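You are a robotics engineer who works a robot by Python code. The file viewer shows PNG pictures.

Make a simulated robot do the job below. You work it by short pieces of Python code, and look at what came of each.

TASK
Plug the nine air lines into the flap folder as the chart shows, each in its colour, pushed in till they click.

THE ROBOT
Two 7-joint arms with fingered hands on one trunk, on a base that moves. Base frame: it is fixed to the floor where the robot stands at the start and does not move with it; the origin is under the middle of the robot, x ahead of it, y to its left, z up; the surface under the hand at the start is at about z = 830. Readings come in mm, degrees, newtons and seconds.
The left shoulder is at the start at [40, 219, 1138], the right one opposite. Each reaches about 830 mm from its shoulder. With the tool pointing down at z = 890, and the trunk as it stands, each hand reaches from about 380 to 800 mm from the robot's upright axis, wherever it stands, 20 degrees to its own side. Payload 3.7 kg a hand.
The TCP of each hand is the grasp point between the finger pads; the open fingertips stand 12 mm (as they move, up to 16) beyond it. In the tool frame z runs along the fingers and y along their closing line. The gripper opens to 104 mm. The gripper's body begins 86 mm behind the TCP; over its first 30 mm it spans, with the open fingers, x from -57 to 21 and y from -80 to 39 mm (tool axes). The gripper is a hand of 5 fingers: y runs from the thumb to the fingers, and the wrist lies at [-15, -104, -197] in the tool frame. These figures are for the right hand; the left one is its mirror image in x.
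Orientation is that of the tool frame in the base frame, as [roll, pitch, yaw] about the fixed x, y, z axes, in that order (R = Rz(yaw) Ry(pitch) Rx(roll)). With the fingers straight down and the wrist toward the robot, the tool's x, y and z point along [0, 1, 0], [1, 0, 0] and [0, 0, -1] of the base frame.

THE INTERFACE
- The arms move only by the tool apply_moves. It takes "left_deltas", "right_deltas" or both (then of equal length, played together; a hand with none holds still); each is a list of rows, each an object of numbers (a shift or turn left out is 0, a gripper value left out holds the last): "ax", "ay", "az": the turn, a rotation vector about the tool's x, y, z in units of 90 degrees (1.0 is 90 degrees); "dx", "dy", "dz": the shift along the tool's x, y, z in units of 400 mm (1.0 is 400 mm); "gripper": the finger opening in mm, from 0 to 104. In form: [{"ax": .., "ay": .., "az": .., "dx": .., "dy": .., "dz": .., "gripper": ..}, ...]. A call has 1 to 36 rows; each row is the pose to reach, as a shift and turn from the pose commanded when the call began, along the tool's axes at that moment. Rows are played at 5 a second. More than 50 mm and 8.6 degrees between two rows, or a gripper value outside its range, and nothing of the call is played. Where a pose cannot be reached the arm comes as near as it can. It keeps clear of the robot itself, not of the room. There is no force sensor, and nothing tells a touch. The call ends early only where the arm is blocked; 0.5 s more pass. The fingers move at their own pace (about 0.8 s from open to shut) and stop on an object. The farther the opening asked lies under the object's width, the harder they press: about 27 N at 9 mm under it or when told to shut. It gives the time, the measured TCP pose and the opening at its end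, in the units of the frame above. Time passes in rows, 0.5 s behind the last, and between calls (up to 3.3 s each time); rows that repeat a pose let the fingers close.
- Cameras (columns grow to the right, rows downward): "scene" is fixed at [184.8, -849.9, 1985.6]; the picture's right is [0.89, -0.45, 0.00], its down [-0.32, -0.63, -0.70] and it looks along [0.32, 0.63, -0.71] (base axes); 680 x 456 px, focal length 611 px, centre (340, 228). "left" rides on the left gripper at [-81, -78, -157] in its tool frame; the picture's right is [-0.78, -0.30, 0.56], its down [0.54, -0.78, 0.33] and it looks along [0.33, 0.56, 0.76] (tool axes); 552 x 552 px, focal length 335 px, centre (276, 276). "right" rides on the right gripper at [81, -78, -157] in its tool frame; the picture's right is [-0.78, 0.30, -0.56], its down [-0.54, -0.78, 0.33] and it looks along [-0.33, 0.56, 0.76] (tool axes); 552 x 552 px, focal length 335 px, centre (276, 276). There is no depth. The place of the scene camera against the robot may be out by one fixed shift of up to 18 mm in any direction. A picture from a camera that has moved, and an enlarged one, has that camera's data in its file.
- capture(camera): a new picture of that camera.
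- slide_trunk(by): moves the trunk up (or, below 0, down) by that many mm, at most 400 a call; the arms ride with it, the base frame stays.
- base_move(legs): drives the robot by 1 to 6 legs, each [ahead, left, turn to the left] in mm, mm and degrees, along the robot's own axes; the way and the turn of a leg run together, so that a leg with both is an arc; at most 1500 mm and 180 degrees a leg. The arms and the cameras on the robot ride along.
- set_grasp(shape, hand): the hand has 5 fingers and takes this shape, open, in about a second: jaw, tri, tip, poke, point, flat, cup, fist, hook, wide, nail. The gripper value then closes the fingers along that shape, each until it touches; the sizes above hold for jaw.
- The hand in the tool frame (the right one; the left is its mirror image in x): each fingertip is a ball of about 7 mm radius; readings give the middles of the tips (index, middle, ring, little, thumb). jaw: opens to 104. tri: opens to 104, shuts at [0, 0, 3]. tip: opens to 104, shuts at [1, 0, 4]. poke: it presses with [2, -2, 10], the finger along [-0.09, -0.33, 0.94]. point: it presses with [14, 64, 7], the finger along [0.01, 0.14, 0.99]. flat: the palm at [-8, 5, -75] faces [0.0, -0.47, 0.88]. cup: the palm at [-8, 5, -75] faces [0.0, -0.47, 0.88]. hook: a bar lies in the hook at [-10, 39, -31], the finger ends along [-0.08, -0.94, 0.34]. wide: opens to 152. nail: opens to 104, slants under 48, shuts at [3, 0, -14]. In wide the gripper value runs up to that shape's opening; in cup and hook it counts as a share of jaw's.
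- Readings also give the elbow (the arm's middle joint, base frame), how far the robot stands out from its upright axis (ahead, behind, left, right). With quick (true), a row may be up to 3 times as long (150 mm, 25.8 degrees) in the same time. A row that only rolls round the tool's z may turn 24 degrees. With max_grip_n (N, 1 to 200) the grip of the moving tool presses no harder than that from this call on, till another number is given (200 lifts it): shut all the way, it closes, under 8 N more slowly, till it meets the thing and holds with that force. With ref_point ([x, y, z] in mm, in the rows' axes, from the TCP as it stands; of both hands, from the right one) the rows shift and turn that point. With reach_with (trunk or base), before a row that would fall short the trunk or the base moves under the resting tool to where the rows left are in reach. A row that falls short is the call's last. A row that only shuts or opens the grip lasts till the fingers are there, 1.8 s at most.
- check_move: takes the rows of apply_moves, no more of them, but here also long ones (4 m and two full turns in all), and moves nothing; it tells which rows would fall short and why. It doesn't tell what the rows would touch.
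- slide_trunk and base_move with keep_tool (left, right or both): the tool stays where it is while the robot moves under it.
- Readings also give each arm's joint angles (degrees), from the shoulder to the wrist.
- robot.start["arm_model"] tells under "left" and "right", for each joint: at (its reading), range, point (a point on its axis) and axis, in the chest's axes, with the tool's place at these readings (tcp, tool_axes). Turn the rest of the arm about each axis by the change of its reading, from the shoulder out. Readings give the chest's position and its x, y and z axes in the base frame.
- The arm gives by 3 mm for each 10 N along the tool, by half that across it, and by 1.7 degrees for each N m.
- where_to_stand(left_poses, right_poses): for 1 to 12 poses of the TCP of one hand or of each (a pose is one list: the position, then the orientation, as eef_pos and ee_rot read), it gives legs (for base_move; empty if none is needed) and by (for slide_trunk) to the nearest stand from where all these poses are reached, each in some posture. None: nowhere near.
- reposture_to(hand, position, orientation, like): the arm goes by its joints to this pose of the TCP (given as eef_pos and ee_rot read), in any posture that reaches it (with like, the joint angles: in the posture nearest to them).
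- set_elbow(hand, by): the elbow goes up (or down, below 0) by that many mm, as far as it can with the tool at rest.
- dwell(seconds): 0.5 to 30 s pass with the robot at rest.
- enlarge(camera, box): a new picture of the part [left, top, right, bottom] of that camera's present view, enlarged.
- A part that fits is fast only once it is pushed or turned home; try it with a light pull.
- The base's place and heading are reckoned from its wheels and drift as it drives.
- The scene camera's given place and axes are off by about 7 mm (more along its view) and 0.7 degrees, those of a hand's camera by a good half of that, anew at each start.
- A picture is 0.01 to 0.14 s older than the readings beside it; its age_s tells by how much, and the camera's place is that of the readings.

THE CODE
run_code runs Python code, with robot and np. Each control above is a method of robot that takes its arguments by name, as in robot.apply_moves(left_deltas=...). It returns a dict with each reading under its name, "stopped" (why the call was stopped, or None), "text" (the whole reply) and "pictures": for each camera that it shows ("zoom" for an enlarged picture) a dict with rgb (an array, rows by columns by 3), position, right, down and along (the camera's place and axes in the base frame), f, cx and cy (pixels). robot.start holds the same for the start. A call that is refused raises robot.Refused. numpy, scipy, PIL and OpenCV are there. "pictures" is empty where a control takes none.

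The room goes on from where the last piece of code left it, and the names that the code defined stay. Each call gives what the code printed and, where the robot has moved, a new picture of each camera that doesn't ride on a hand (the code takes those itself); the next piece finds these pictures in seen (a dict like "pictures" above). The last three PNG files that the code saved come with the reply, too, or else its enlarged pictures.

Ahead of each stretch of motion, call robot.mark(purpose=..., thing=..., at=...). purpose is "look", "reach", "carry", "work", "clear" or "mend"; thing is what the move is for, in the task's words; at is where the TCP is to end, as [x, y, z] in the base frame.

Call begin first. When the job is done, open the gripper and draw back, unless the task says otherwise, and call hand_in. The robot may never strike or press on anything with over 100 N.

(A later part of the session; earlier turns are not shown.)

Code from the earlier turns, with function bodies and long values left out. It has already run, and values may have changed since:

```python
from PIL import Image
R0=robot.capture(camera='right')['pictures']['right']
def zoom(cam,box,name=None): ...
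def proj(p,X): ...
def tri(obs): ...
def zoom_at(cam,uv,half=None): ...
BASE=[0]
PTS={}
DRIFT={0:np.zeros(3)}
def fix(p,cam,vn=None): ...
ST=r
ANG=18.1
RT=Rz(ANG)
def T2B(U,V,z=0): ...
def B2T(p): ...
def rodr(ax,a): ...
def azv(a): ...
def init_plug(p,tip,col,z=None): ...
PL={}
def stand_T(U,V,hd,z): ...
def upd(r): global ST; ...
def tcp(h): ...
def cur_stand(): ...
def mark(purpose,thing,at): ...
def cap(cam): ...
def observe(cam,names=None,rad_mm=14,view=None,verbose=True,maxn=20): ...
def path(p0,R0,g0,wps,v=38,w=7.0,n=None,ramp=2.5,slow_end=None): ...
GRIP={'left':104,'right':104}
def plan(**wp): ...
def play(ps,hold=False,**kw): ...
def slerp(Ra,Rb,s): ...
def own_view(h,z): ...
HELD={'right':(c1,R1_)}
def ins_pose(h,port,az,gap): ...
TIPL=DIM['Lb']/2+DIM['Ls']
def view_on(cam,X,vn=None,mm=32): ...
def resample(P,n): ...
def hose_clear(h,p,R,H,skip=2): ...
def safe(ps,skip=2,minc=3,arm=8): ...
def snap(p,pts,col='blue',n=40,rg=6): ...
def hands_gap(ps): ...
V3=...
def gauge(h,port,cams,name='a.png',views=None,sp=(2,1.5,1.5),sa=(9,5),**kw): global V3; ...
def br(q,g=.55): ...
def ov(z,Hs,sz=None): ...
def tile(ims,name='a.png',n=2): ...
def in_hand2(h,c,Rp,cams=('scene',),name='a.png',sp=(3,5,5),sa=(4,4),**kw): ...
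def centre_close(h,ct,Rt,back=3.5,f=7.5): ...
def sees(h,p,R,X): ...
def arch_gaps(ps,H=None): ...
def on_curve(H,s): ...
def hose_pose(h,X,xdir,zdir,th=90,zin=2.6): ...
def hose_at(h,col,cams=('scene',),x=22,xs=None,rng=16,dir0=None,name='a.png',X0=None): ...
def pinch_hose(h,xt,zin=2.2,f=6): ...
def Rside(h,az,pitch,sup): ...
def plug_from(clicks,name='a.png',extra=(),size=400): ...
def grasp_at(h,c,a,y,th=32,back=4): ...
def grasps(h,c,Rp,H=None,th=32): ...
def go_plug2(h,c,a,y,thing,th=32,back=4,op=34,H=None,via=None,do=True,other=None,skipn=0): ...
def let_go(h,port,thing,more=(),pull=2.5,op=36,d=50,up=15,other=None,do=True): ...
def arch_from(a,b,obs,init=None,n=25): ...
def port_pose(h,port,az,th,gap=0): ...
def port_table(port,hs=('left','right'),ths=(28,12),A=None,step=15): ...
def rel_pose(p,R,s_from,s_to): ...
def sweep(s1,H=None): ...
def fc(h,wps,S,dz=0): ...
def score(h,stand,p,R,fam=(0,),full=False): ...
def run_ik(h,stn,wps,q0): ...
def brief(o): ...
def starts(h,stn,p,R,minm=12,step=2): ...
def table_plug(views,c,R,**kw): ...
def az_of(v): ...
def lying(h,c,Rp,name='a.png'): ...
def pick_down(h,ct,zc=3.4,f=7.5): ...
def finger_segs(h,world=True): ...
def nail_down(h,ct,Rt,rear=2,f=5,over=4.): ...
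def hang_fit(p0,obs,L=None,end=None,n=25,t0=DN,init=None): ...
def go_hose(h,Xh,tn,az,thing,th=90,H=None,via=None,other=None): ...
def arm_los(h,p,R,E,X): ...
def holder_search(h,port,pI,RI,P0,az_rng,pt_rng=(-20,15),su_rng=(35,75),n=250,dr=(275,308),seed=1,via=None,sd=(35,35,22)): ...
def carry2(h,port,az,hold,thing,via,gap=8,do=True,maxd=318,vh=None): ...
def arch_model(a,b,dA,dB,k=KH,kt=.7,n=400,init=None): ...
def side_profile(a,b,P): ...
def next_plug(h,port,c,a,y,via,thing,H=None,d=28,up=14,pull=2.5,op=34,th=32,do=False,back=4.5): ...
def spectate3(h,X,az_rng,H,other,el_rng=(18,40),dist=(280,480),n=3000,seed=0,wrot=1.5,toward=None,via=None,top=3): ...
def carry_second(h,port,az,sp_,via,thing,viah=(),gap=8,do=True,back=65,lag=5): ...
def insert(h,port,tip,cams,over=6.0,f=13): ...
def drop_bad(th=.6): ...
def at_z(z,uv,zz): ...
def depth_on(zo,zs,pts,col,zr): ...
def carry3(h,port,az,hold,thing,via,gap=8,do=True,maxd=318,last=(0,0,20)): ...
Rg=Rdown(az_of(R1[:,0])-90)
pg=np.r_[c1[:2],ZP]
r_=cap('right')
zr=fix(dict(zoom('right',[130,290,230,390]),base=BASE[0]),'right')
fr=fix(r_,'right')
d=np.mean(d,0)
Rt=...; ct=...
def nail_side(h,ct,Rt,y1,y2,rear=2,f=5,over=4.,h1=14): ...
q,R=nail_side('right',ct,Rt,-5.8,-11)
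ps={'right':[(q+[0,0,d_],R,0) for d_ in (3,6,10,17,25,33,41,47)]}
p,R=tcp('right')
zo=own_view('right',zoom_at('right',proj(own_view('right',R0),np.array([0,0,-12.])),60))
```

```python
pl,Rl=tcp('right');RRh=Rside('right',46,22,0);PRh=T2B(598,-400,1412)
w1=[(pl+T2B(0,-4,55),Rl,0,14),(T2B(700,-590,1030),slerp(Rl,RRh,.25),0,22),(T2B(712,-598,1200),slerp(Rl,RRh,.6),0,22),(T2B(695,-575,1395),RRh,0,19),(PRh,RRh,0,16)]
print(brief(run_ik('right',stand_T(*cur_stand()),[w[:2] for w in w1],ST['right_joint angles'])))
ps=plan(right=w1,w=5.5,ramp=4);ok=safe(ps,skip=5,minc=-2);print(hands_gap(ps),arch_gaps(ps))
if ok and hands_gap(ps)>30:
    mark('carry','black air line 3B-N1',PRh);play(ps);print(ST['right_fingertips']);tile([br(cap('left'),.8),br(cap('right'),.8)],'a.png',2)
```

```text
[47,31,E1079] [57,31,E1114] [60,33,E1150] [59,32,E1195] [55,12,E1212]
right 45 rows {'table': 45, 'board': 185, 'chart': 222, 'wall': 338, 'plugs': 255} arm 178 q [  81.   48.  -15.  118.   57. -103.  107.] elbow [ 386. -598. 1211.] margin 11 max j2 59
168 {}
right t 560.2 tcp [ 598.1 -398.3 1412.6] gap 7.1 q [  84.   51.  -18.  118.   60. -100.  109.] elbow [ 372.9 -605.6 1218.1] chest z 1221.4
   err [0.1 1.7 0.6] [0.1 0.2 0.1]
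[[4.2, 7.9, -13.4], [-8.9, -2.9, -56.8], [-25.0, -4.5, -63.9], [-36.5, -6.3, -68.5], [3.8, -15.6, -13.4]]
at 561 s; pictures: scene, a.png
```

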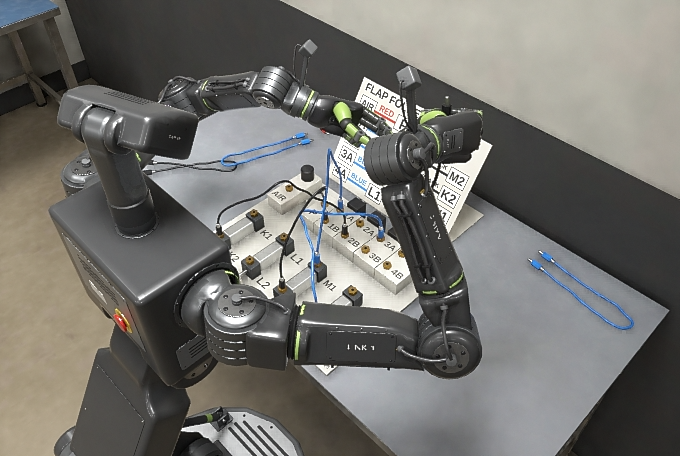

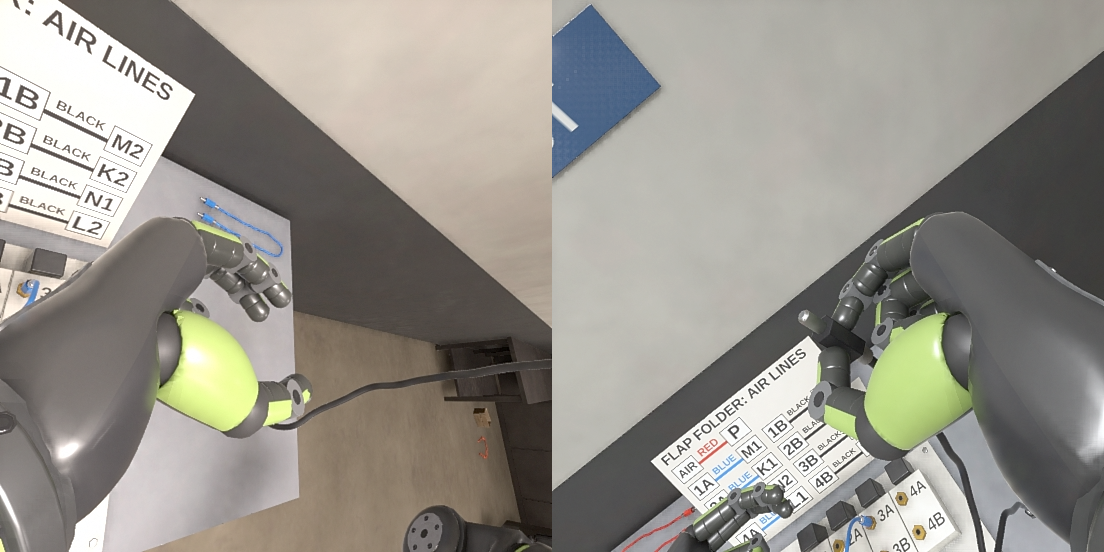

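```python
observe('right');observe('left')
l=cap('left');r_=cap('right');zs=zoom('scene',[340,60,580,300]);print(np.asarray(zs['rgb']).shape);tile([br(l,.7),br(r_,.7),br(zs,.7)],'a.png',3);print(ST['time'])
```

```text
right [('4A', (0.4, 0.1)), ('4B', (0.5, 0.1))]
left []
(456, 680, 3)
560.2
at 566 s; pictures: a.png
```

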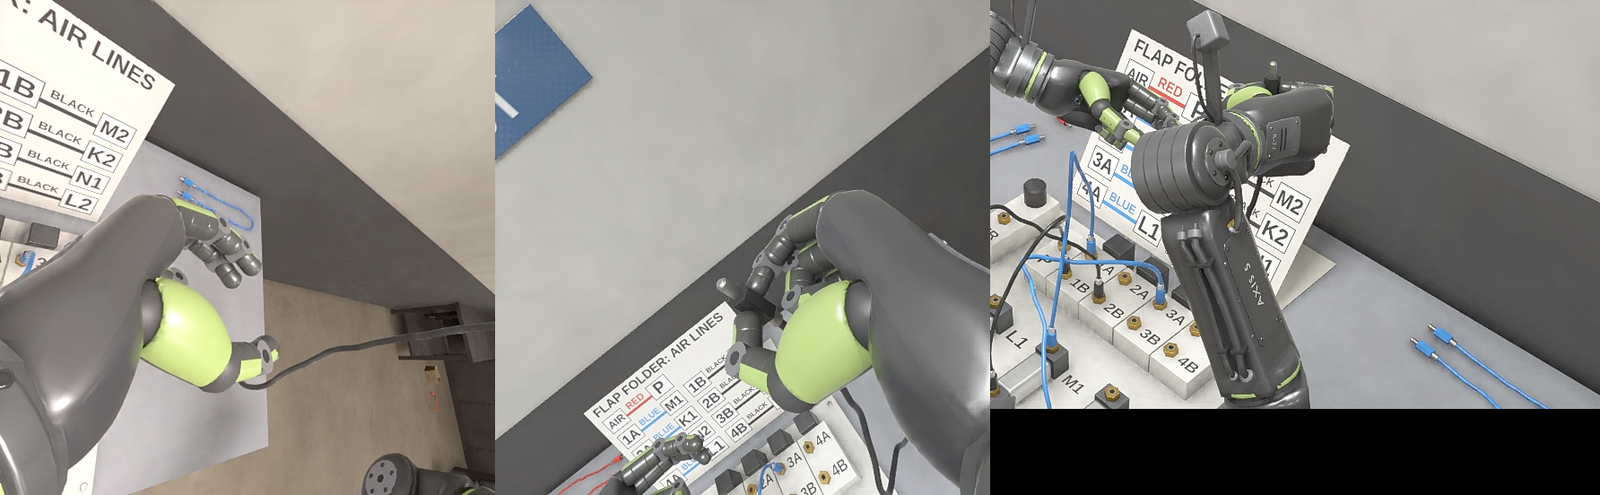

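```python
l=cap('left');r_=cap('right');zs=zoom('scene',[410,110,520,220]);tile([br(l,.7),br(r_,.7),br(zs,.6)],'a.png',2)
```

```text
at 566 s; pictures: a.png
```

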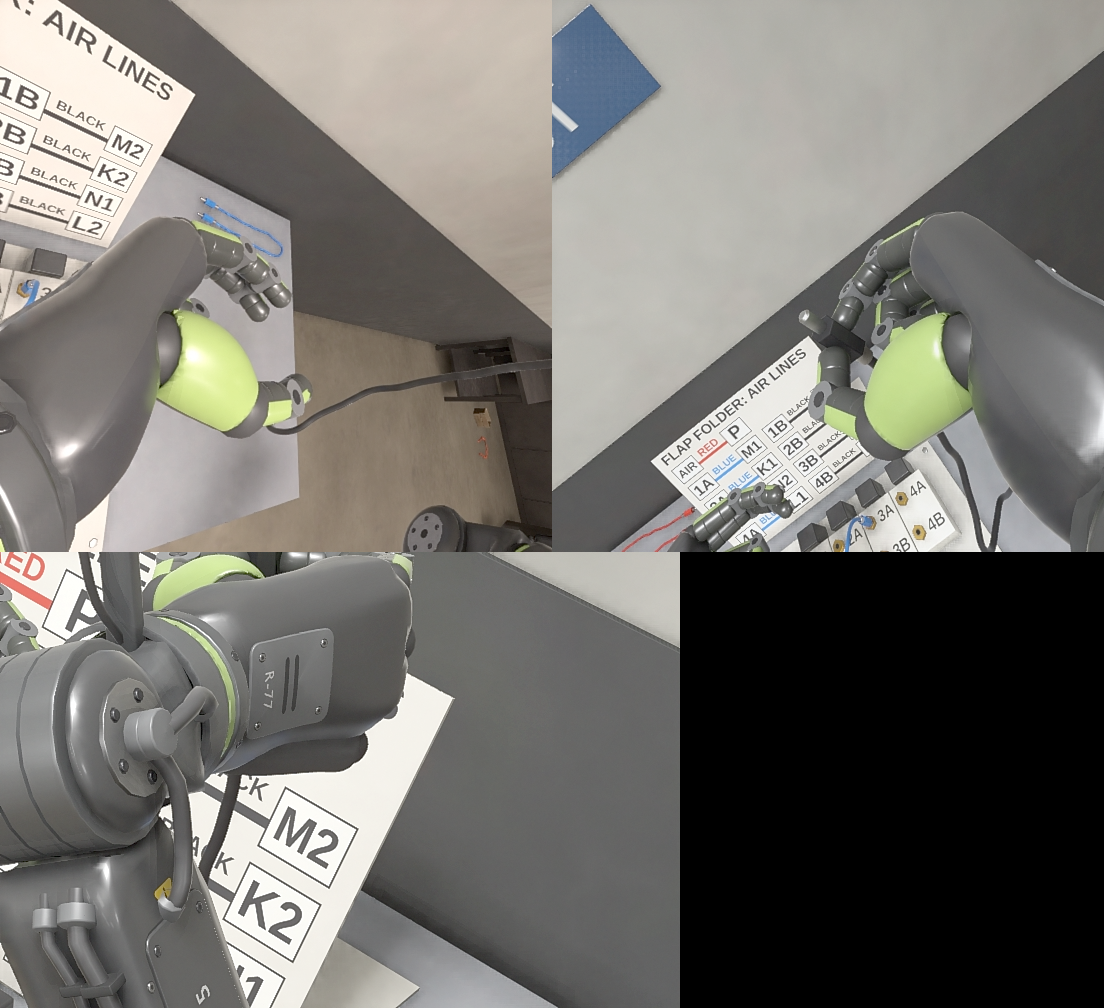

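```python
lf=fix(l,'left');rf=fix(r_,'right');sf=fix(dict(zs,base=BASE[0]),'scene');p,R=tcp('right');p0=p+R@np.array([-19,-3,-11.])
obs=[(lf,snap(lf,np.array([(550,363),(500,369),(440,378),(400,386),(370,388),(330,405),(300,425),(285,432),(268,427)],float),'black',24,3)),(rf,[(389,433),(406,462),(412,485),(425,515),(438,548)]),(rf,[(441,548),(447,510),(450,498),(459,490)]),(sf,[(235,223),(226,260),(215,300),(205,320)])]
Hq=hang_fit(p0,obs,init=np.array([p0,p0+T2B(-25,-25,-120),p0+T2B(-50,-35,-235),p0+T2B(-10,-30,-330),p0+T2B(0,-30,-450)]));Xh,th_=on_curve(Hq,135);print(B2T(Xh),B2T(th_*100));stn=stand_T(*cur_stand())
tile([ov(lf,[resample(Hq,50)]),ov(rf,[resample(Hq,50)]),ov(sf,[resample(Hq,50)])],'a.png',3)
ql=np.array(ST['left_joint angles'])
for az in (-80,-95,-105,-120):
  for th in (80,90):
    p,R=hose_pose('left',Xh,-th_,azv(az+ANG),th);print(az,th,int(score('left',stn,p,R)),hands_gap({'left':[(p,R)]}),brief(run_ik('left',stn,[(p,R)],ql)),end=' | ')
  print()
```

```text
cost 103 [[585, -409, 1396], [585, -411, 1356], [579, -412, 1315], [573, -410, 1276], [566, -402, 1237], [542, -390, 1209], [553, -421, 1192], [536, -417, 1159], [534, -388, 1133], [553, -374, 1102], [567, -378, 1065], [571, -384, 1025], [571, -372, 987]]
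[ 571.9 -408.  1262.3] [-11.2  16.1 -98.1]
-80 80 3 84 [23,20,E1251] | -80 90 4 107 [23,18,E1208] | 
-95 80 18 93 [23,25,E1230] | -95 90 18 107 [24,26,E1187] | 
-105 80 22 96 [24,26,E1221] | -105 90 25 108 [24,27,E1186] | 
-120 80 16 99 [24,23,E1198] | -120 90 21 108 [24,24,E1168] |
at 566 s; pictures: a.png
```

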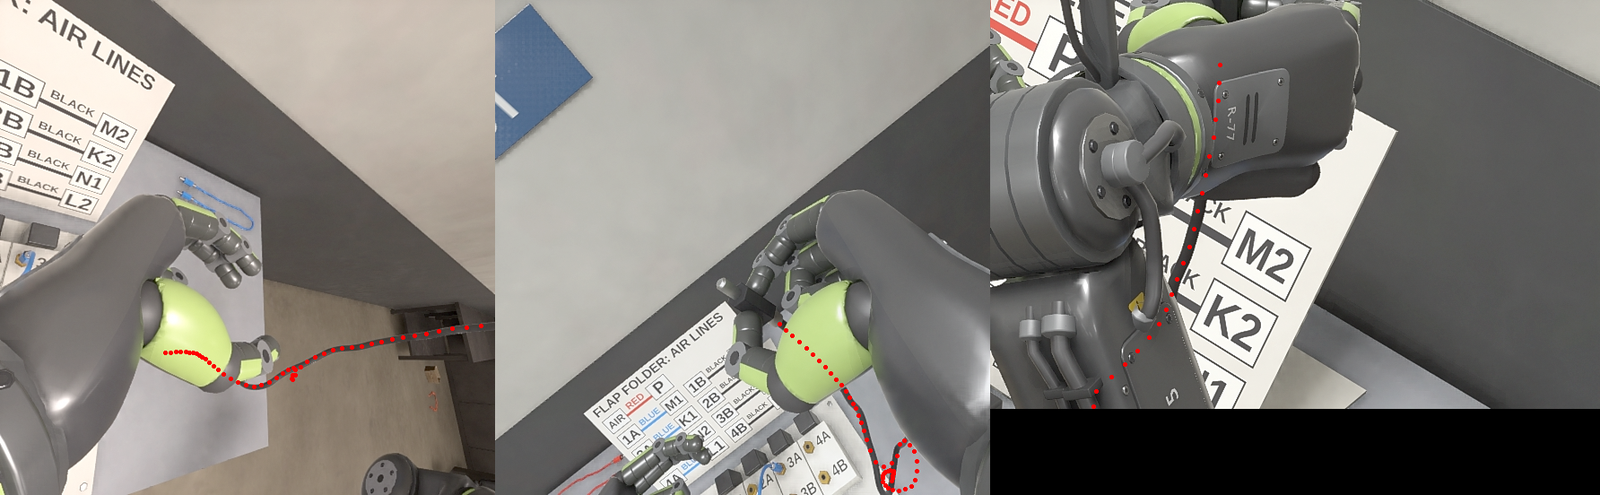

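```python
go_hose('left',Xh,th_,-104,'black air line 3B-N1',th=88,H=Hq)
xt,dt=hose_at('left','black',('scene','right'))
```

```text
left 10 rows {'table': 389, 'board': 340, 'chart': 359, 'wall': 416, 'plugs': 313} arm 212 q [ 83.   5. -68.  94.  54. -39. 119.] elbow [ 484.   81. 1190.] margin 28 max j2 26
108 {} [157, 137, 108, 83, 62, 47, 34, 23, 18, 16]
left t 567.7 tcp [ 573.  -405.5 1261. ] gap 32.8 q [ 82.   5. -68.  94.  54. -39. 119.] elbow [ 482.3   82.9 1187.7] chest z 1226.8
   err [ 0.4  0.  -1.7] [-0.   0.2 -0.3]
hose at y,z [0.8 2. ] slopes [0.  0.1] score [50. 20. 30.]
at 568 s; pictures: scene, a.png
```

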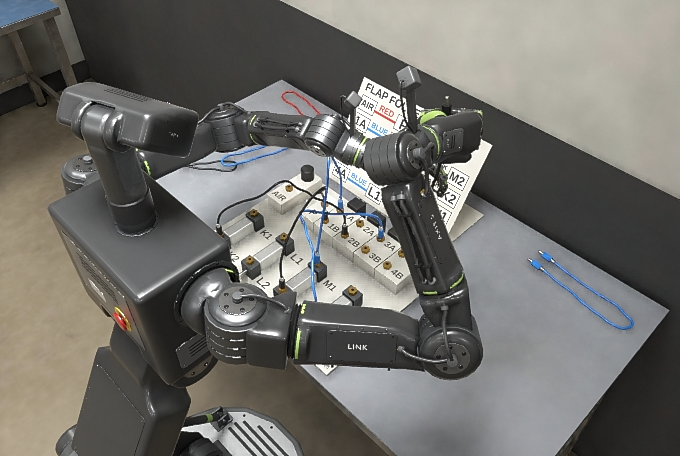

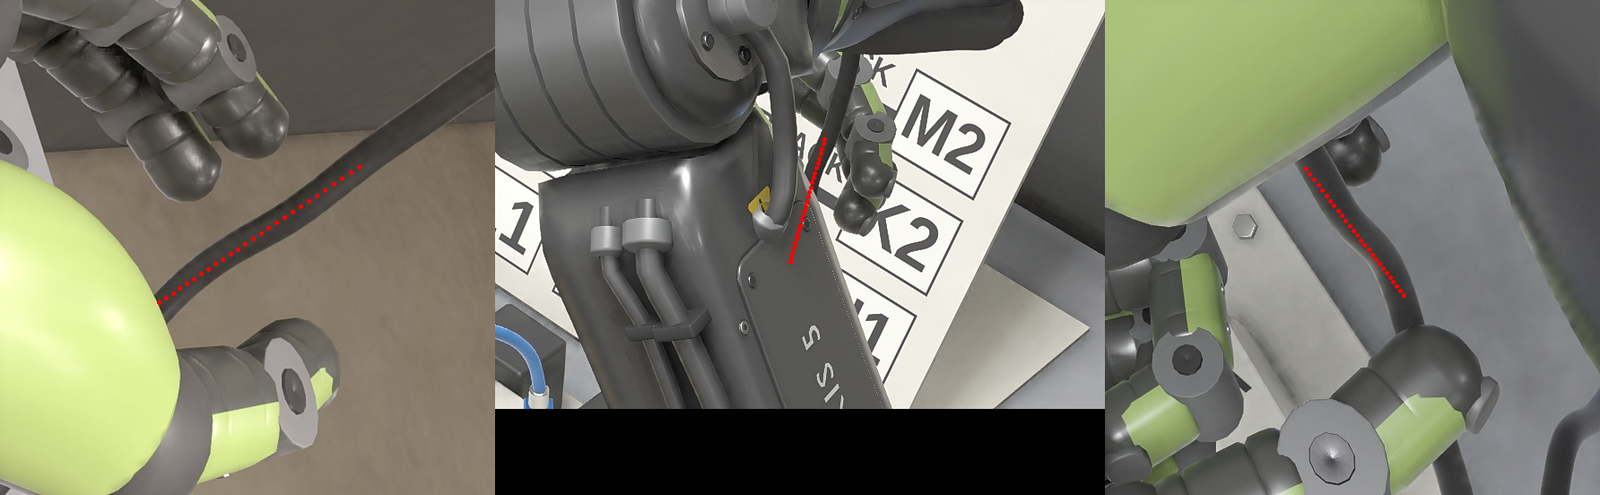

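```python
pinch_hose('left',xt,zin=2.0)
stn=stand_T(*cur_stand());qr=np.array(ST['right_joint angles']);pr_,Rr_=tcp('right');Rm=port_pose('right','N1',110,30)[1]
tail=[(T2B(560,-290,1070),Rm),port_pose('right','N1',110,30),(T2B(640,-230,1130),Rm@rodr(np.array([1.,0,0]),-.5)),port_pose('right','3B',76,20)]
q1=pr_-Rr_[:,2]*60;g=np.random.default_rng(0);res=[]
for i in range(40):
    a=(T2B(g.uniform(520,680),g.uniform(-600,-500),g.uniform(1250,1400)),Rside('right',g.uniform(30,70),g.uniform(10,40),g.uniform(-15,25)));b=(T2B(g.uniform(540,650),g.uniform(-520,-430),g.uniform(1110,1200)),slerp(a[1],Rm,g.uniform(.3,.8)))
    o=run_ik('right',stn,[(q1,Rr_),a,b,(T2B(570,-360,1080),Rm)]+tail,qr);res.append((max(k[1] for k in o)-min(min(k[2] for k in o),15)+50*(max(k[3] for k in o)>2),a,b,o))
res.sort(key=lambda r:r[0])
for r in res[:5]: print(B2T(r[1][0]).round(),B2T(r[1][1][:,2]*100).round(),B2T(r[2][0]).round(),brief(r[3]))
pl,Rl=tcp('left');ql=np.array(ST['left_joint angles'])
for az,pt,su in ((-100,-14,50),(-105,-5,55),(-95,-15,45),(-110,-20,55),(-115,-5,50)):
    RH=Rside('left',az,pt,su);print(az,pt,su,brief(run_ik('left',stn,[(T2B(570,-380,1360),slerp(Rl,RH,.6)),(T2B(560,-310,1415),RH),(T2B(550,-270,1185),RH)],ql)))
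```

```text
left t 569.8 tcp [ 573.3 -405.6 1262. ] gap 0.2 q [ 82.   5. -68.  94.  54. -39. 119.] elbow [ 484.1   80.5 1188.4] chest z 1226.8
[-10.8, 2.7, 3.7] [7.9, 3.5, 5.0] [-1.4, -12.7, 3.9]
[ 654. -524. 1354.] [ 33.  75. -57.] [ 622. -512. 1148.] [57,11,E1230] [59,16,E1188] [59,27,E1094] [56,30,E1068] [48,23,E1052] [44,22,E988] [39,18,E1015] [28,19,E964]
[ 621. -507. 1316.] [ 34.  84. -42.] [ 608. -430. 1195.] [57,11,E1230] [61,16,E1134] [57,28,E1092] [52,28,E1060] [46,23,E1044] [42,22,E981] [37,18,E1009] [26,19,E960]
[ 668. -585. 1338.] [ 52.  82. -24.] [ 619. -439. 1141.] [57,11,E1230] [61,16,E1129] [55,33,E1023] [48,27,E1057] [46,23,E1042] [41,22,E979] [37,18,E1008] [26,19,E959]
[ 634. -554. 1326.] [ 46.  86. -22.] [ 562. -447. 1154.] [57,11,E1230] [61,16,E1117] [55,21,E1071] [51,21,E1048] [43,23,E1033] [38,22,E970] [34,18,E1001] [23,19,E955]
[ 641. -550. 1329.] [ 44.  81. -38.] [ 618. -436. 1120.] [57,11,E1230] [61,14,E1163] [60,26,E1068] [50,28,E1060] [46,23,E1045] [42,22,E982] [37,18,E1010] [26,19,E961]
-100 -14 50 [4,26,E1225] [10,24,E1236] [25,23,E1081]
-105 -5 55 [4,25,E1251] [8,27,E1275] [24,33,E1117]
-95 -15 45 [4,26,E1214] [10,16,E1224] [25,15,E1065]
-110 -20 55 [4,26,E1223] [9,27,E1223] [22,34,E1066]
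-115 -5 50 [4,25,E1253] [8,27,E1273] [23,32,E1115]
at 570 s; pictures: scene
```

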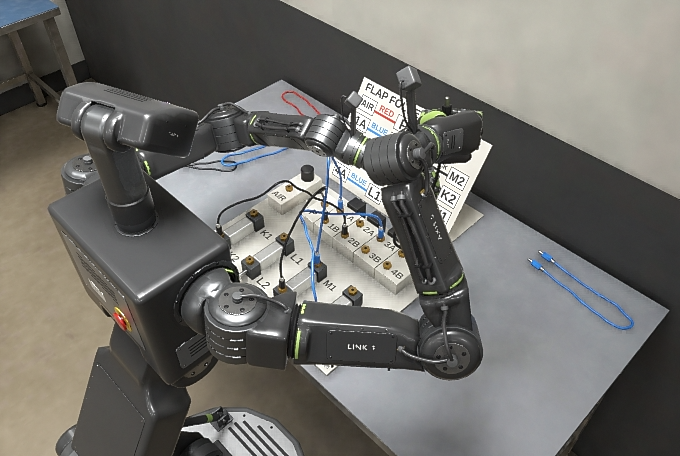

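```python
_,a,b,_=res[3]
ps={'right':[(pr_,Rr_,25),(pr_,Rr_,48)]+path(pr_,Rr_,48,[(q1,Rr_,60,24),(*a,100,28)])};ok=safe(ps);print(hands_gap(ps),[hose_clear('right',p,R,resample(Hq,100),0)[0] for p,R,_ in ps['right']])
if ok:
    mark('clear','upper plug of the black line 3B-N1',a[0]);play(ps);upd(robot.set_grasp(shape='tri',hand='right'));GRIP['right']=104;print(ST['left_fingertips'])
    tile([br(cap('left'),.8),br(cap('right'),.8)],'a.png',2)
```

```text
right 14 rows {'table': 456, 'board': 497, 'chart': 478, 'wall': 406, 'plugs': 503} arm 233 q [ 47.  53.  18.  95.  79. -84.  73.] elbow [ 314. -625. 1114.] margin 11 max j2 61
108 [8, 8, 13, 16, 29, 42, 50, 56, 64, 75, 90, 108, 122, 127]
right t 577.5 tcp [ 635.2 -554.3 1324.1] gap 100.7 q [ 44.  58.  15.  96.  83. -79.  74.] elbow [ 295.8 -637.8 1120.3] chest z 1224.9
   err [ 1.4 -0.3 -2. ] [ 0.2 -0.1 -0.1]
[[-9.1, 3.9, 5.8], [7.9, 3.5, 5.0], [24.2, -3.8, -65.7], [37.1, -5.5, -70.3], [-1.1, -11.0, 4.0]]
at 579 s; pictures: scene, a.png
```

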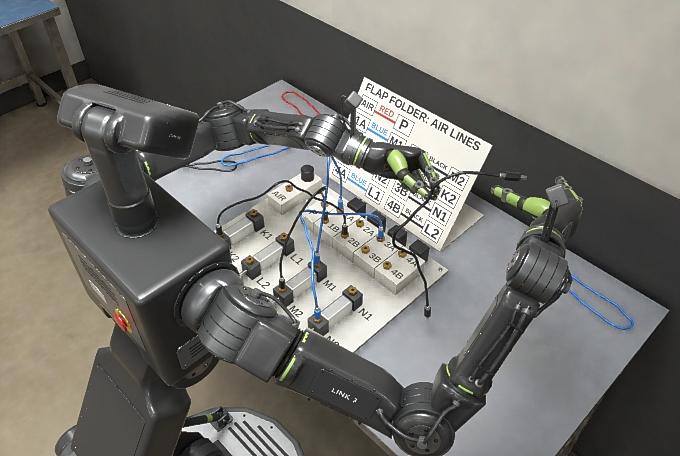

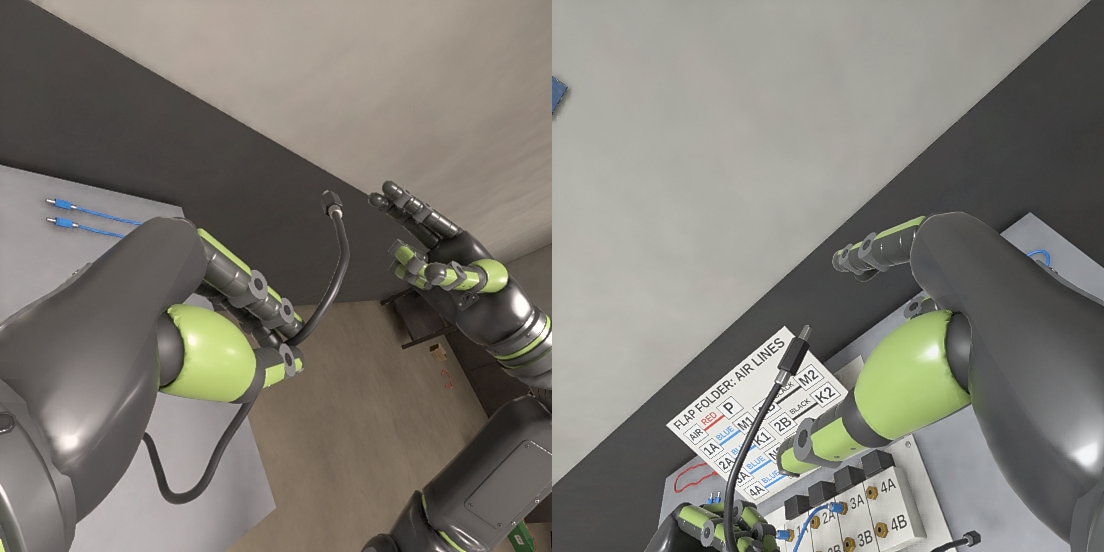

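```python
l=cap('left');r_=cap('right');s=cap('scene')
za=zoom('scene',[380,280,480,347]);zb=zoom('right',[370,462,460,552]);tile([br(za,.7),br(zb,.7),br(s,.8),br(r_,.8)],'a.png',2)
```

```text
at 584 s; pictures: a.png
```

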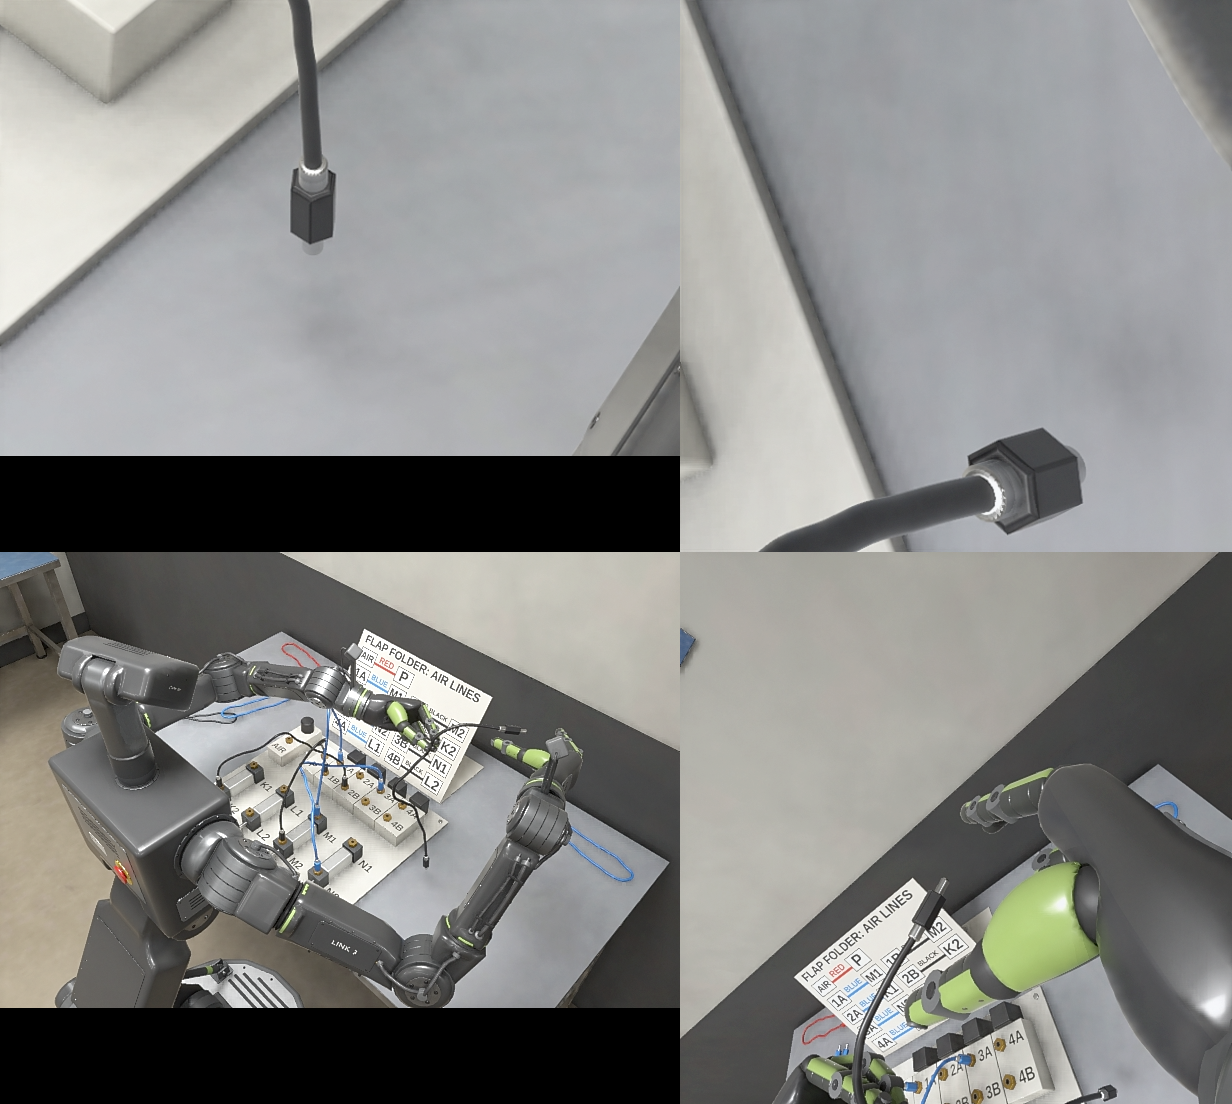

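```python
cA,RA=plug_from([('scene',za,(313,175),(313,207)),('right',zb,(1000-680,490),(1035-680,478))])
pl,Rl=tcp('left');pin=pl+Rl[:,2]*2.5;sf=fix(s,'scene');lf=fix(l,'left');rf=fix(r_,'right')
Hl=hang_fit(pin,[(sf,[(432,197),(415,213),(396,228),(393,238),(402,248),(418,265),(424,285)]),(lf,[(248,402),(228,435),(210,470),(195,493),(175,497),(160,475),(148,440)])],L=335,end=cA-RA[:,0]*23,n=19)
cB,e=tri([(sf,513,177),(lf,331,203),(rf,249,360)]);cBc,_=tri([(sf,499,175),(lf,337,216),(rf,236,383)]);print('B',B2T(cB),e,B2T(cB-cBc).round())
Hu=np.array([(1-u)**2*pin+2*u*(1-u)*(pin+T2B(25,-10,60))+u*u*cBc for u in np.linspace(0,1,14)]+[cB,cB+(cB-cBc)*1.2])
H=np.vstack([resample(Hl,60),Hu]);ys=grasps('right',cA,RA,H);tile([ov(sf,[H]),ov(lf,[H])],'b.png',2)
```

```text
clicks [0.4, 0.4] [0.5, 0.5] len 18.6
plug [ 589.6 -426.6  917.8] axis [0.11, -0.02, -0.99] score [101.  90.]
cost 75 [[570, -411, 1253], [544, -400, 1226], [520, -385, 1200], [513, -382, 1164], [531, -394, 1131], [548, -409, 1099], [561, -416, 1063], [571, -421, 1025], [579, -424, 987], [586, -426, 949]]
B [ 670.6 -502.4 1293.1] [2.8, 0.6, 3.1] [ 17. -14.  -5.]
0 az 124 reach 46 hands 150 hose (14, 8) room 91 {}
1 az 64 reach 20 hands 126 hose (14, 8) room 91 {}
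2 az 4 reach 19 hands 87 hose (13, 8) room 92 {}
3 az -56 reach 6 hands 70 hose (13, 8) room 90 {}
4 az -116 reach 6 hands 94 hose (13, 8) room 75 {}
5 az -176 reach 23 hands 137 hose (14, 8) room 91 {}
at 588 s; pictures: a.png, b.png
```

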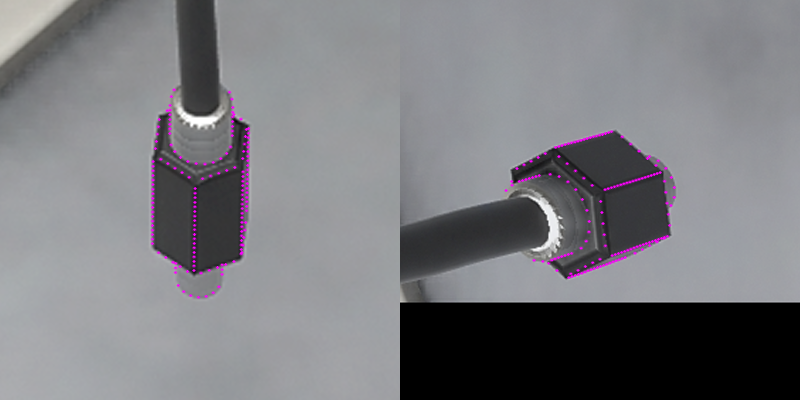

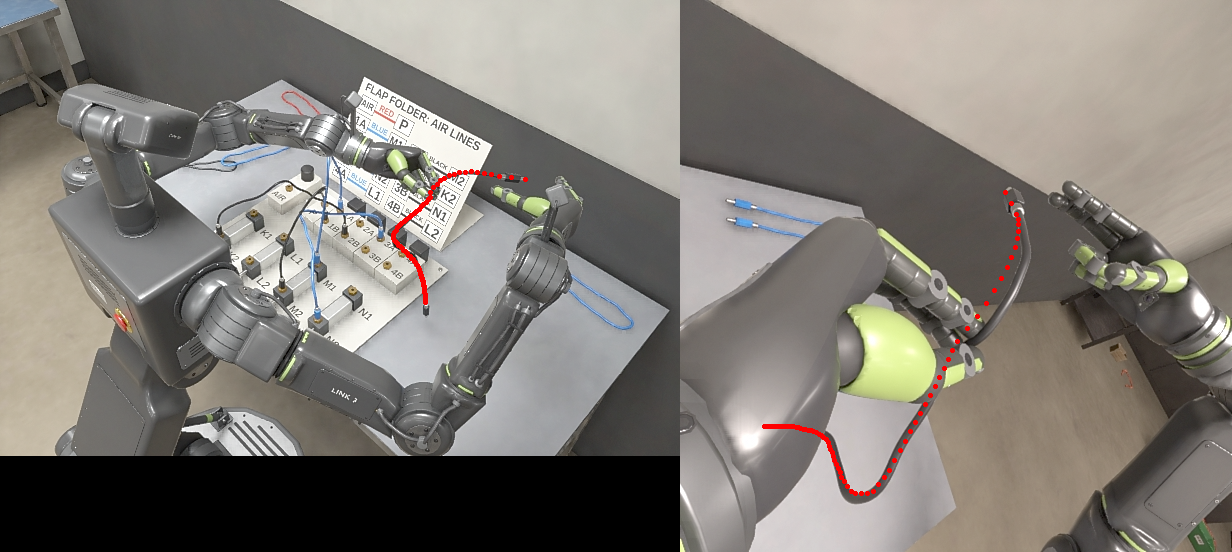

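```python
def room_at(A,items):
    o=[]
    for h,port,azs,ths in items:
        o.append(port+':'+str(max(min(hose_clear(h,*port_pose(h,port,az,th),A,0)[0] for th in ths) for az in azs)))
    return ' '.join(o)
items=[('right','4A',(60,75,90,105,120,135),(30,14)),('right','4B',(60,75,90,105,120),(30,14)),('left','2A',(-195,-180,-170),(30,14))]
for dA,dB in ((0,0),(0,-60),(0,-110),(-60,-60),(-60,0),(0,50),(-30,-30),(-60,-110)):
    P=arch_model('N1','3B',dA,dB);print(dA,dB,(P[[len(P)//4,len(P)//2,3*len(P)//4]]@RT).round().astype(int).tolist(),room_at(resample(P,80),items))
```

```text
0 0 [[558, -244, 1036], [597, -221, 1141], [633, -200, 1034]] 4A:41 4B:1 2A:54
0 -60 [[559, -246, 1036], [607, -240, 1139], [637, -209, 1033]] 4A:34 4B:0 2A:54
0 -110 [[561, -249, 1036], [614, -259, 1134], [638, -219, 1030]] 4A:13 4B:-2 2A:54
-60 -60 [[558, -237, 1035], [600, -226, 1139], [635, -210, 1033]] 4A:36 4B:11 2A:55
-60 0 [[555, -235, 1035], [590, -206, 1140], [632, -199, 1034]] 4A:57 4B:14 2A:54
0 50 [[557, -243, 1036], [587, -206, 1140], [627, -193, 1033]] 4A:46 4B:4 2A:54
-30 -30 [[557, -241, 1036], [599, -224, 1141], [635, -205, 1034]] 4A:45 4B:5 2A:54
-60 -110 [[561, -240, 1035], [607, -246, 1135], [634, -220, 1030]] 4A:14 4B:8 2A:55
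at 588 s; pictures: none, as the robot has not moved
```

```python
pr_,Rr_=tcp('right');pg,Rg,t=grasp_at('right',cA,RA[:,0],ys[0],32,4.5)
via=[(T2B(625,-590,1200),slerp(Rr_,Rg,.35),80,30),(T2B(625,-530,1020),slerp(Rr_,Rg,.85),45,34)]
p,R,ps=go_plug2('right',cA,RA[:,0],ys[0],'lower plug of the black line 3B-N1',H=H,via=via,back=4.5,do=False)
cl=[hose_clear('right',q,r,H,0)[0] for q,r,_ in ps['right'][:-5]]
if min(cl)>12:
    mark('reach','lower plug of the black line 3B-N1',p);play(ps);ct,Rt=in_hand2('right',cA,RA,cams=('scene',))
```

```text
right 20 rows {'table': 108, 'board': 117, 'chart': 247, 'wall': 389, 'plugs': 222} arm 132 q [ 20.  39.  -0.  90.  82. -84. -20.] elbow [ 268. -569. 1000.] margin 21 max j2 57
hands 138 {} [70, 71, 77, 86, 97, 109, 117, 130, 140, 150, 135, 116, 95, 72, 53, 41, 32, 23, 16, 14]
right t 595.6 tcp [ 589.6 -428.6  925.7] gap 34.1 q [ 19.  40.   0.  91.  82. -84. -20.] elbow [ 263.4 -567.  1003.1] chest z 1225.0
   err [-0.1 -0.8  0.7] [ 0.1 -0.2 -0.1]
in hand [-2.1 -0.2  8.9] theta 31.7 ay -0.1 | pinch is back 6.1 off-axis -1.3 side -0.2 score [87. 83.] off [[0.0, -0.0, 0.0], [-0.2, 0.8, -0.7]]
    {'index': [-9.8, -6.5, 24.9], 'middle': [-0.1, 8.4, 24.7], 'thumb': [-6.1, 1.1, -23.5]}
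at 596 s; pictures: scene, a.png
```

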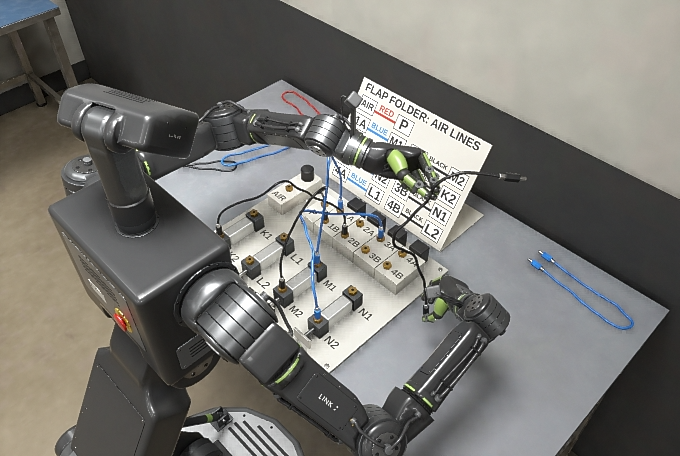

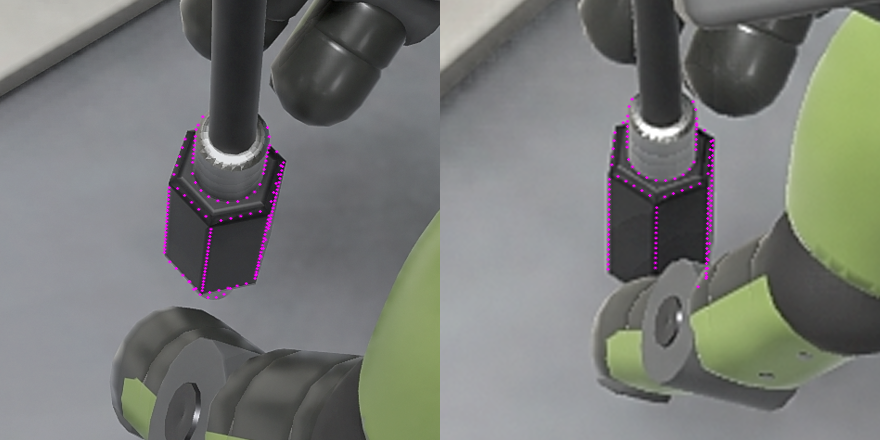

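```python
c,Rp=centre_close('right',ct,Rt,back=4.5)
ct,Rt=in_hand2('right',c,Rp,sp=(2,2,2),sa=(8,5),ax=np.array([0,1.,0]),rolls=(0,-15,15,30));HELD['right']=(ct,Rt)
X=PTS['N1']+[0,0,8]
for az in (90,100,110,120,130,140):
    pI,RI=ins_pose('right','N1',az,8);o=run_ik('right',stn,[(pI,RI)],ST['right_joint angles']);print(az,brief(o),arm_los('right',pI,RI,T2B(*o[-1][4]),X),arch_gaps({'right':[(pI,RI,0)]}))
pI,RI=ins_pose('right','N1',118,8)
hold=holder_search('left','N1',pI,RI,T2B(570,-280,1190),(-125,-85),pt_rng=(-20,15),su_rng=(25,75),dr=(280,312))
```

```text
right t 597.3 tcp [ 589.2 -427.4  923.9] gap 5.2 q [ 19.  40.   0.  91.  82. -84. -20.] elbow [ 264.3 -564.2  998.9] chest z 1225.0
[9.1, 9.9, 4.1] [-9.1, 7.4, 5.3] [0.2, -13.7, 3.4]
in hand [ 0.6 -1.3  5.6] theta 30.6 ay 5.4 | pinch is back 1.8 off-axis -1.8 side -1.3 score [42. 35.] off [[0.0, -0.0, 0.0], [-0.9, 0.2, -0.6]]
    {'index': [-4.6, -6.6, 11.2], 'middle': [5.4, 8.5, 8.7], 'thumb': [-2.9, 1.5, -12.4]}
90 [38,14,E931] -48 {}
100 [38,17,E941] -30 {}
110 [38,22,E950] -6 {}
120 [38,27,E959] -2 {}
130 [38,30,E967] 0 {}
140 [38,26,E976] 1 {}
(array([ 570., -249., 1185.]), array([-113.,   -6.,   72.]), 'sees', 187, '[23,29,E1150]')
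(array([ 573., -252., 1201.]), array([-117.,   -3.,   71.]), 'sees', 198, '[20,29,E1170]')
(array([ 517., -219., 1188.]), array([-122.,  -11.,   63.]), 'sees', 177, '[30,30,E1127]')
(array([ 589., -294., 1196.]), array([-95.,   1.,  71.]), 'sees', 173, '[17,21,E1163]')
at 597 s; pictures: scene, a.png
```

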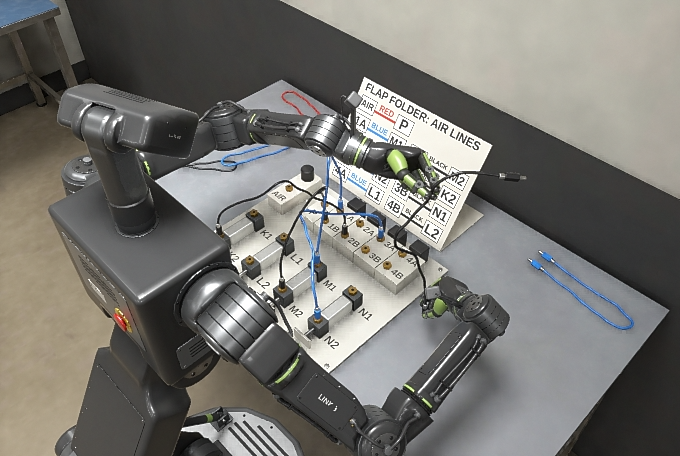

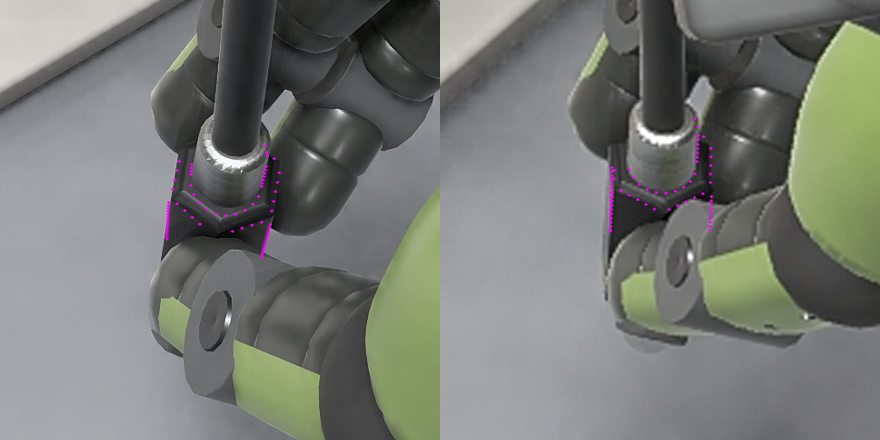

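```python
c_,R_=HELD['right'];a0=np.array([-np.sin(np.radians(31)),0.02,np.cos(np.radians(31))]);ax=np.cross(R_[:,0],a0);HELD['right']=(np.array([-1,-1.3,7.5]),rodr(ax/np.linalg.norm(ax),np.arcsin(np.linalg.norm(ax)))@R_)
hold=(T2B(582,-285,1197),Rside('left',-99,0,68));print([sees('left',*hold,PTS['N1']+o) for o in ([0,0,15],[0,0,-5],[0,0,35])])
ps=carry3('right','N1',124,hold,'lower plug of the black line 3B-N1',[(T2B(562,-335,945),.6)],do=True,maxd=345,last=(4,-14,14))
l=cap('left');r_=cap('right');tile([br(l,.8),br(r_,.8)],'b.png',2)
tip,Rp=gauge('right','N1',('left','scene','right'),sp=(2.5,2.5,2.5),sa=(10,6))
```

```text
[(array([ 87., 199.]), 436, np.False_), (array([ 83., 192.]), 454, np.True_), (array([ 90., 205.]), 417, np.False_)]
right 12 rows {'table': 105, 'board': 56, 'chart': 240, 'wall': 419, 'plugs': 81} arm 97 q [ 18.  28. -15. 112.  64. -82.  10.] elbow [ 271. -514.  962.] margin 31 max j2 39
left 12 rows {'table': 327, 'board': 273, 'chart': 330, 'wall': 393, 'plugs': 234} arm 191 q [ 76.  21. -61.  99.  90. -60. 142.] elbow [ 464.  166. 1165.] margin 29 max j2 20
84 {} {'3A': 109, '2B': 182, '1B': 162, '1A': 119} 337 277
right t 600.2 tcp [ 539.5 -258.5  923.9] gap 3.5 q [ 17.  29. -14. 112.  65. -82.  10.] elbow [ 268.5 -512.6  961.8] chest z 1224.2
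   err [-0.5 -0.3 -0.2] [ 0.2  0.1 -0. ]
left t 600.2 tcp [ 581.9 -285.8 1195.9] gap 0.2 q [ 76.  20. -60. 100.  88. -61. 143.] elbow [ 466.   165.5 1160.8] chest z 1224.2
   err [-0.1 -0.8 -1.1] [ 0.1 -0.5 -0.1]
[8.2, 9.2, 4.0] [0.2, -13.7, 3.4] [-9.8, 3.5, 4.9] [-1.1, -11.0, 4.0]
left sees ['4A', '4B'] corr [0.66, 0.55, -0.36, 0.13, -0.12, 0.06] maxres px 0.01
right sees ['3B', 'L1'] corr [0.21, -0.04, -0.06, -0.01, -0.02, -0.04] maxres px 0.0
tip-port (U,V,z) [-6.07, -2.17, 8.28] tilt [-7.6 -2. ] score [48. 46. 41.] in hand [-0.7 -3.5  7.4] theta 28.8 ay -6.4
   others [([-6.3, -2.5, 8.4], 134), ([-4.9, -1.0, 8.4], 133), ([-5.3, -1.3, 8.3], 132)]
at 601 s; pictures: scene, b.png, a.png
```

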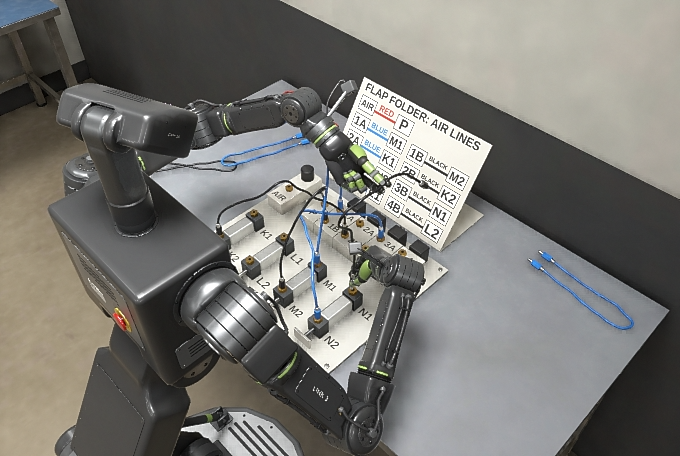

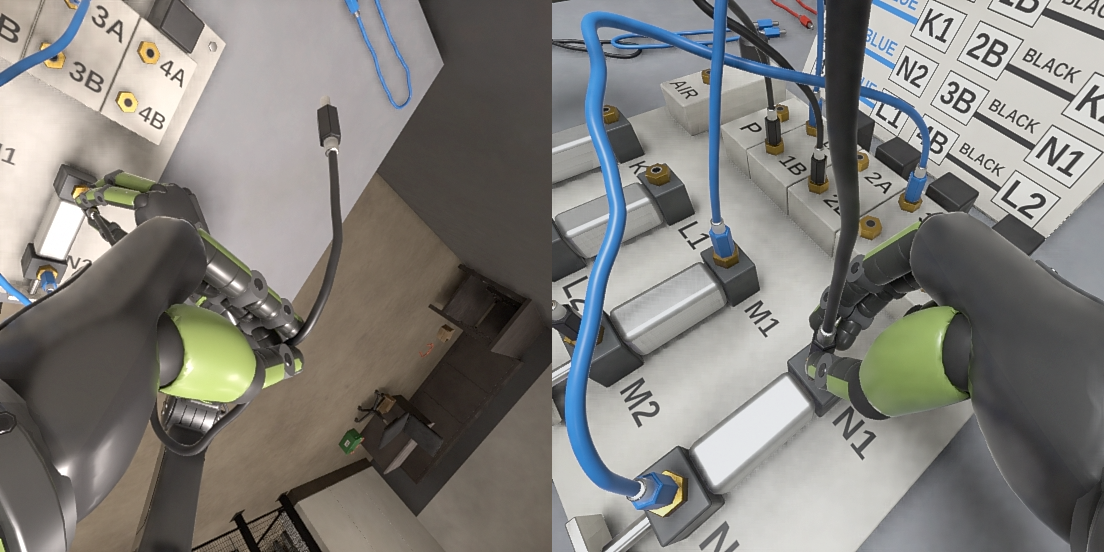

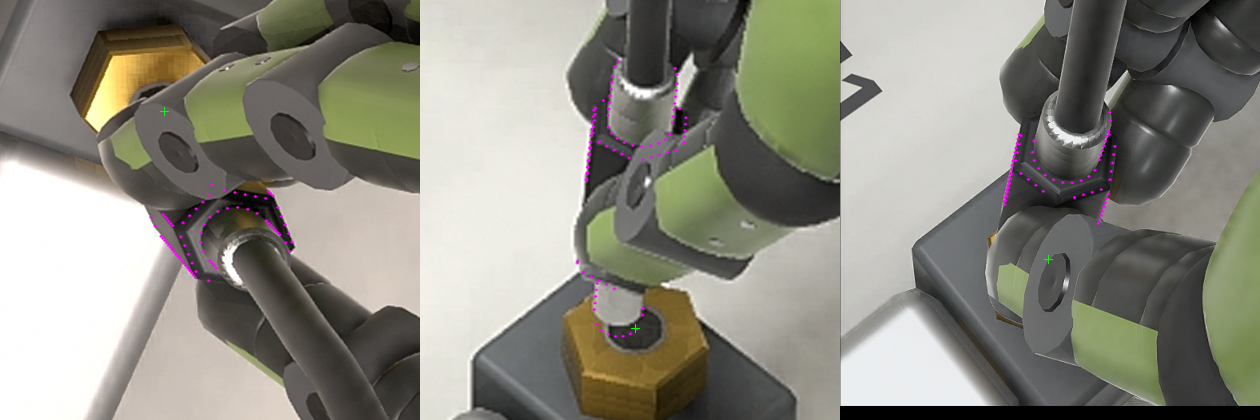

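```python
print(TIPL)
tile([br(z,.6) for z in V3],'a.png',3);print([np.asarray(z['rgb']).shape for z in V3])
im=Image.new('RGB',(1240,1010));im.paste(br(V3[0],.6),(0,0));im.paste(br(V3[2],.6),(560,0));im.paste(br(V3[1],.6),(0,554));im.save('a.png')
```

```text
27.0
[(552, 552, 3), (456, 680, 3), (552, 552, 3)]
at 601 s; pictures: a.png
```

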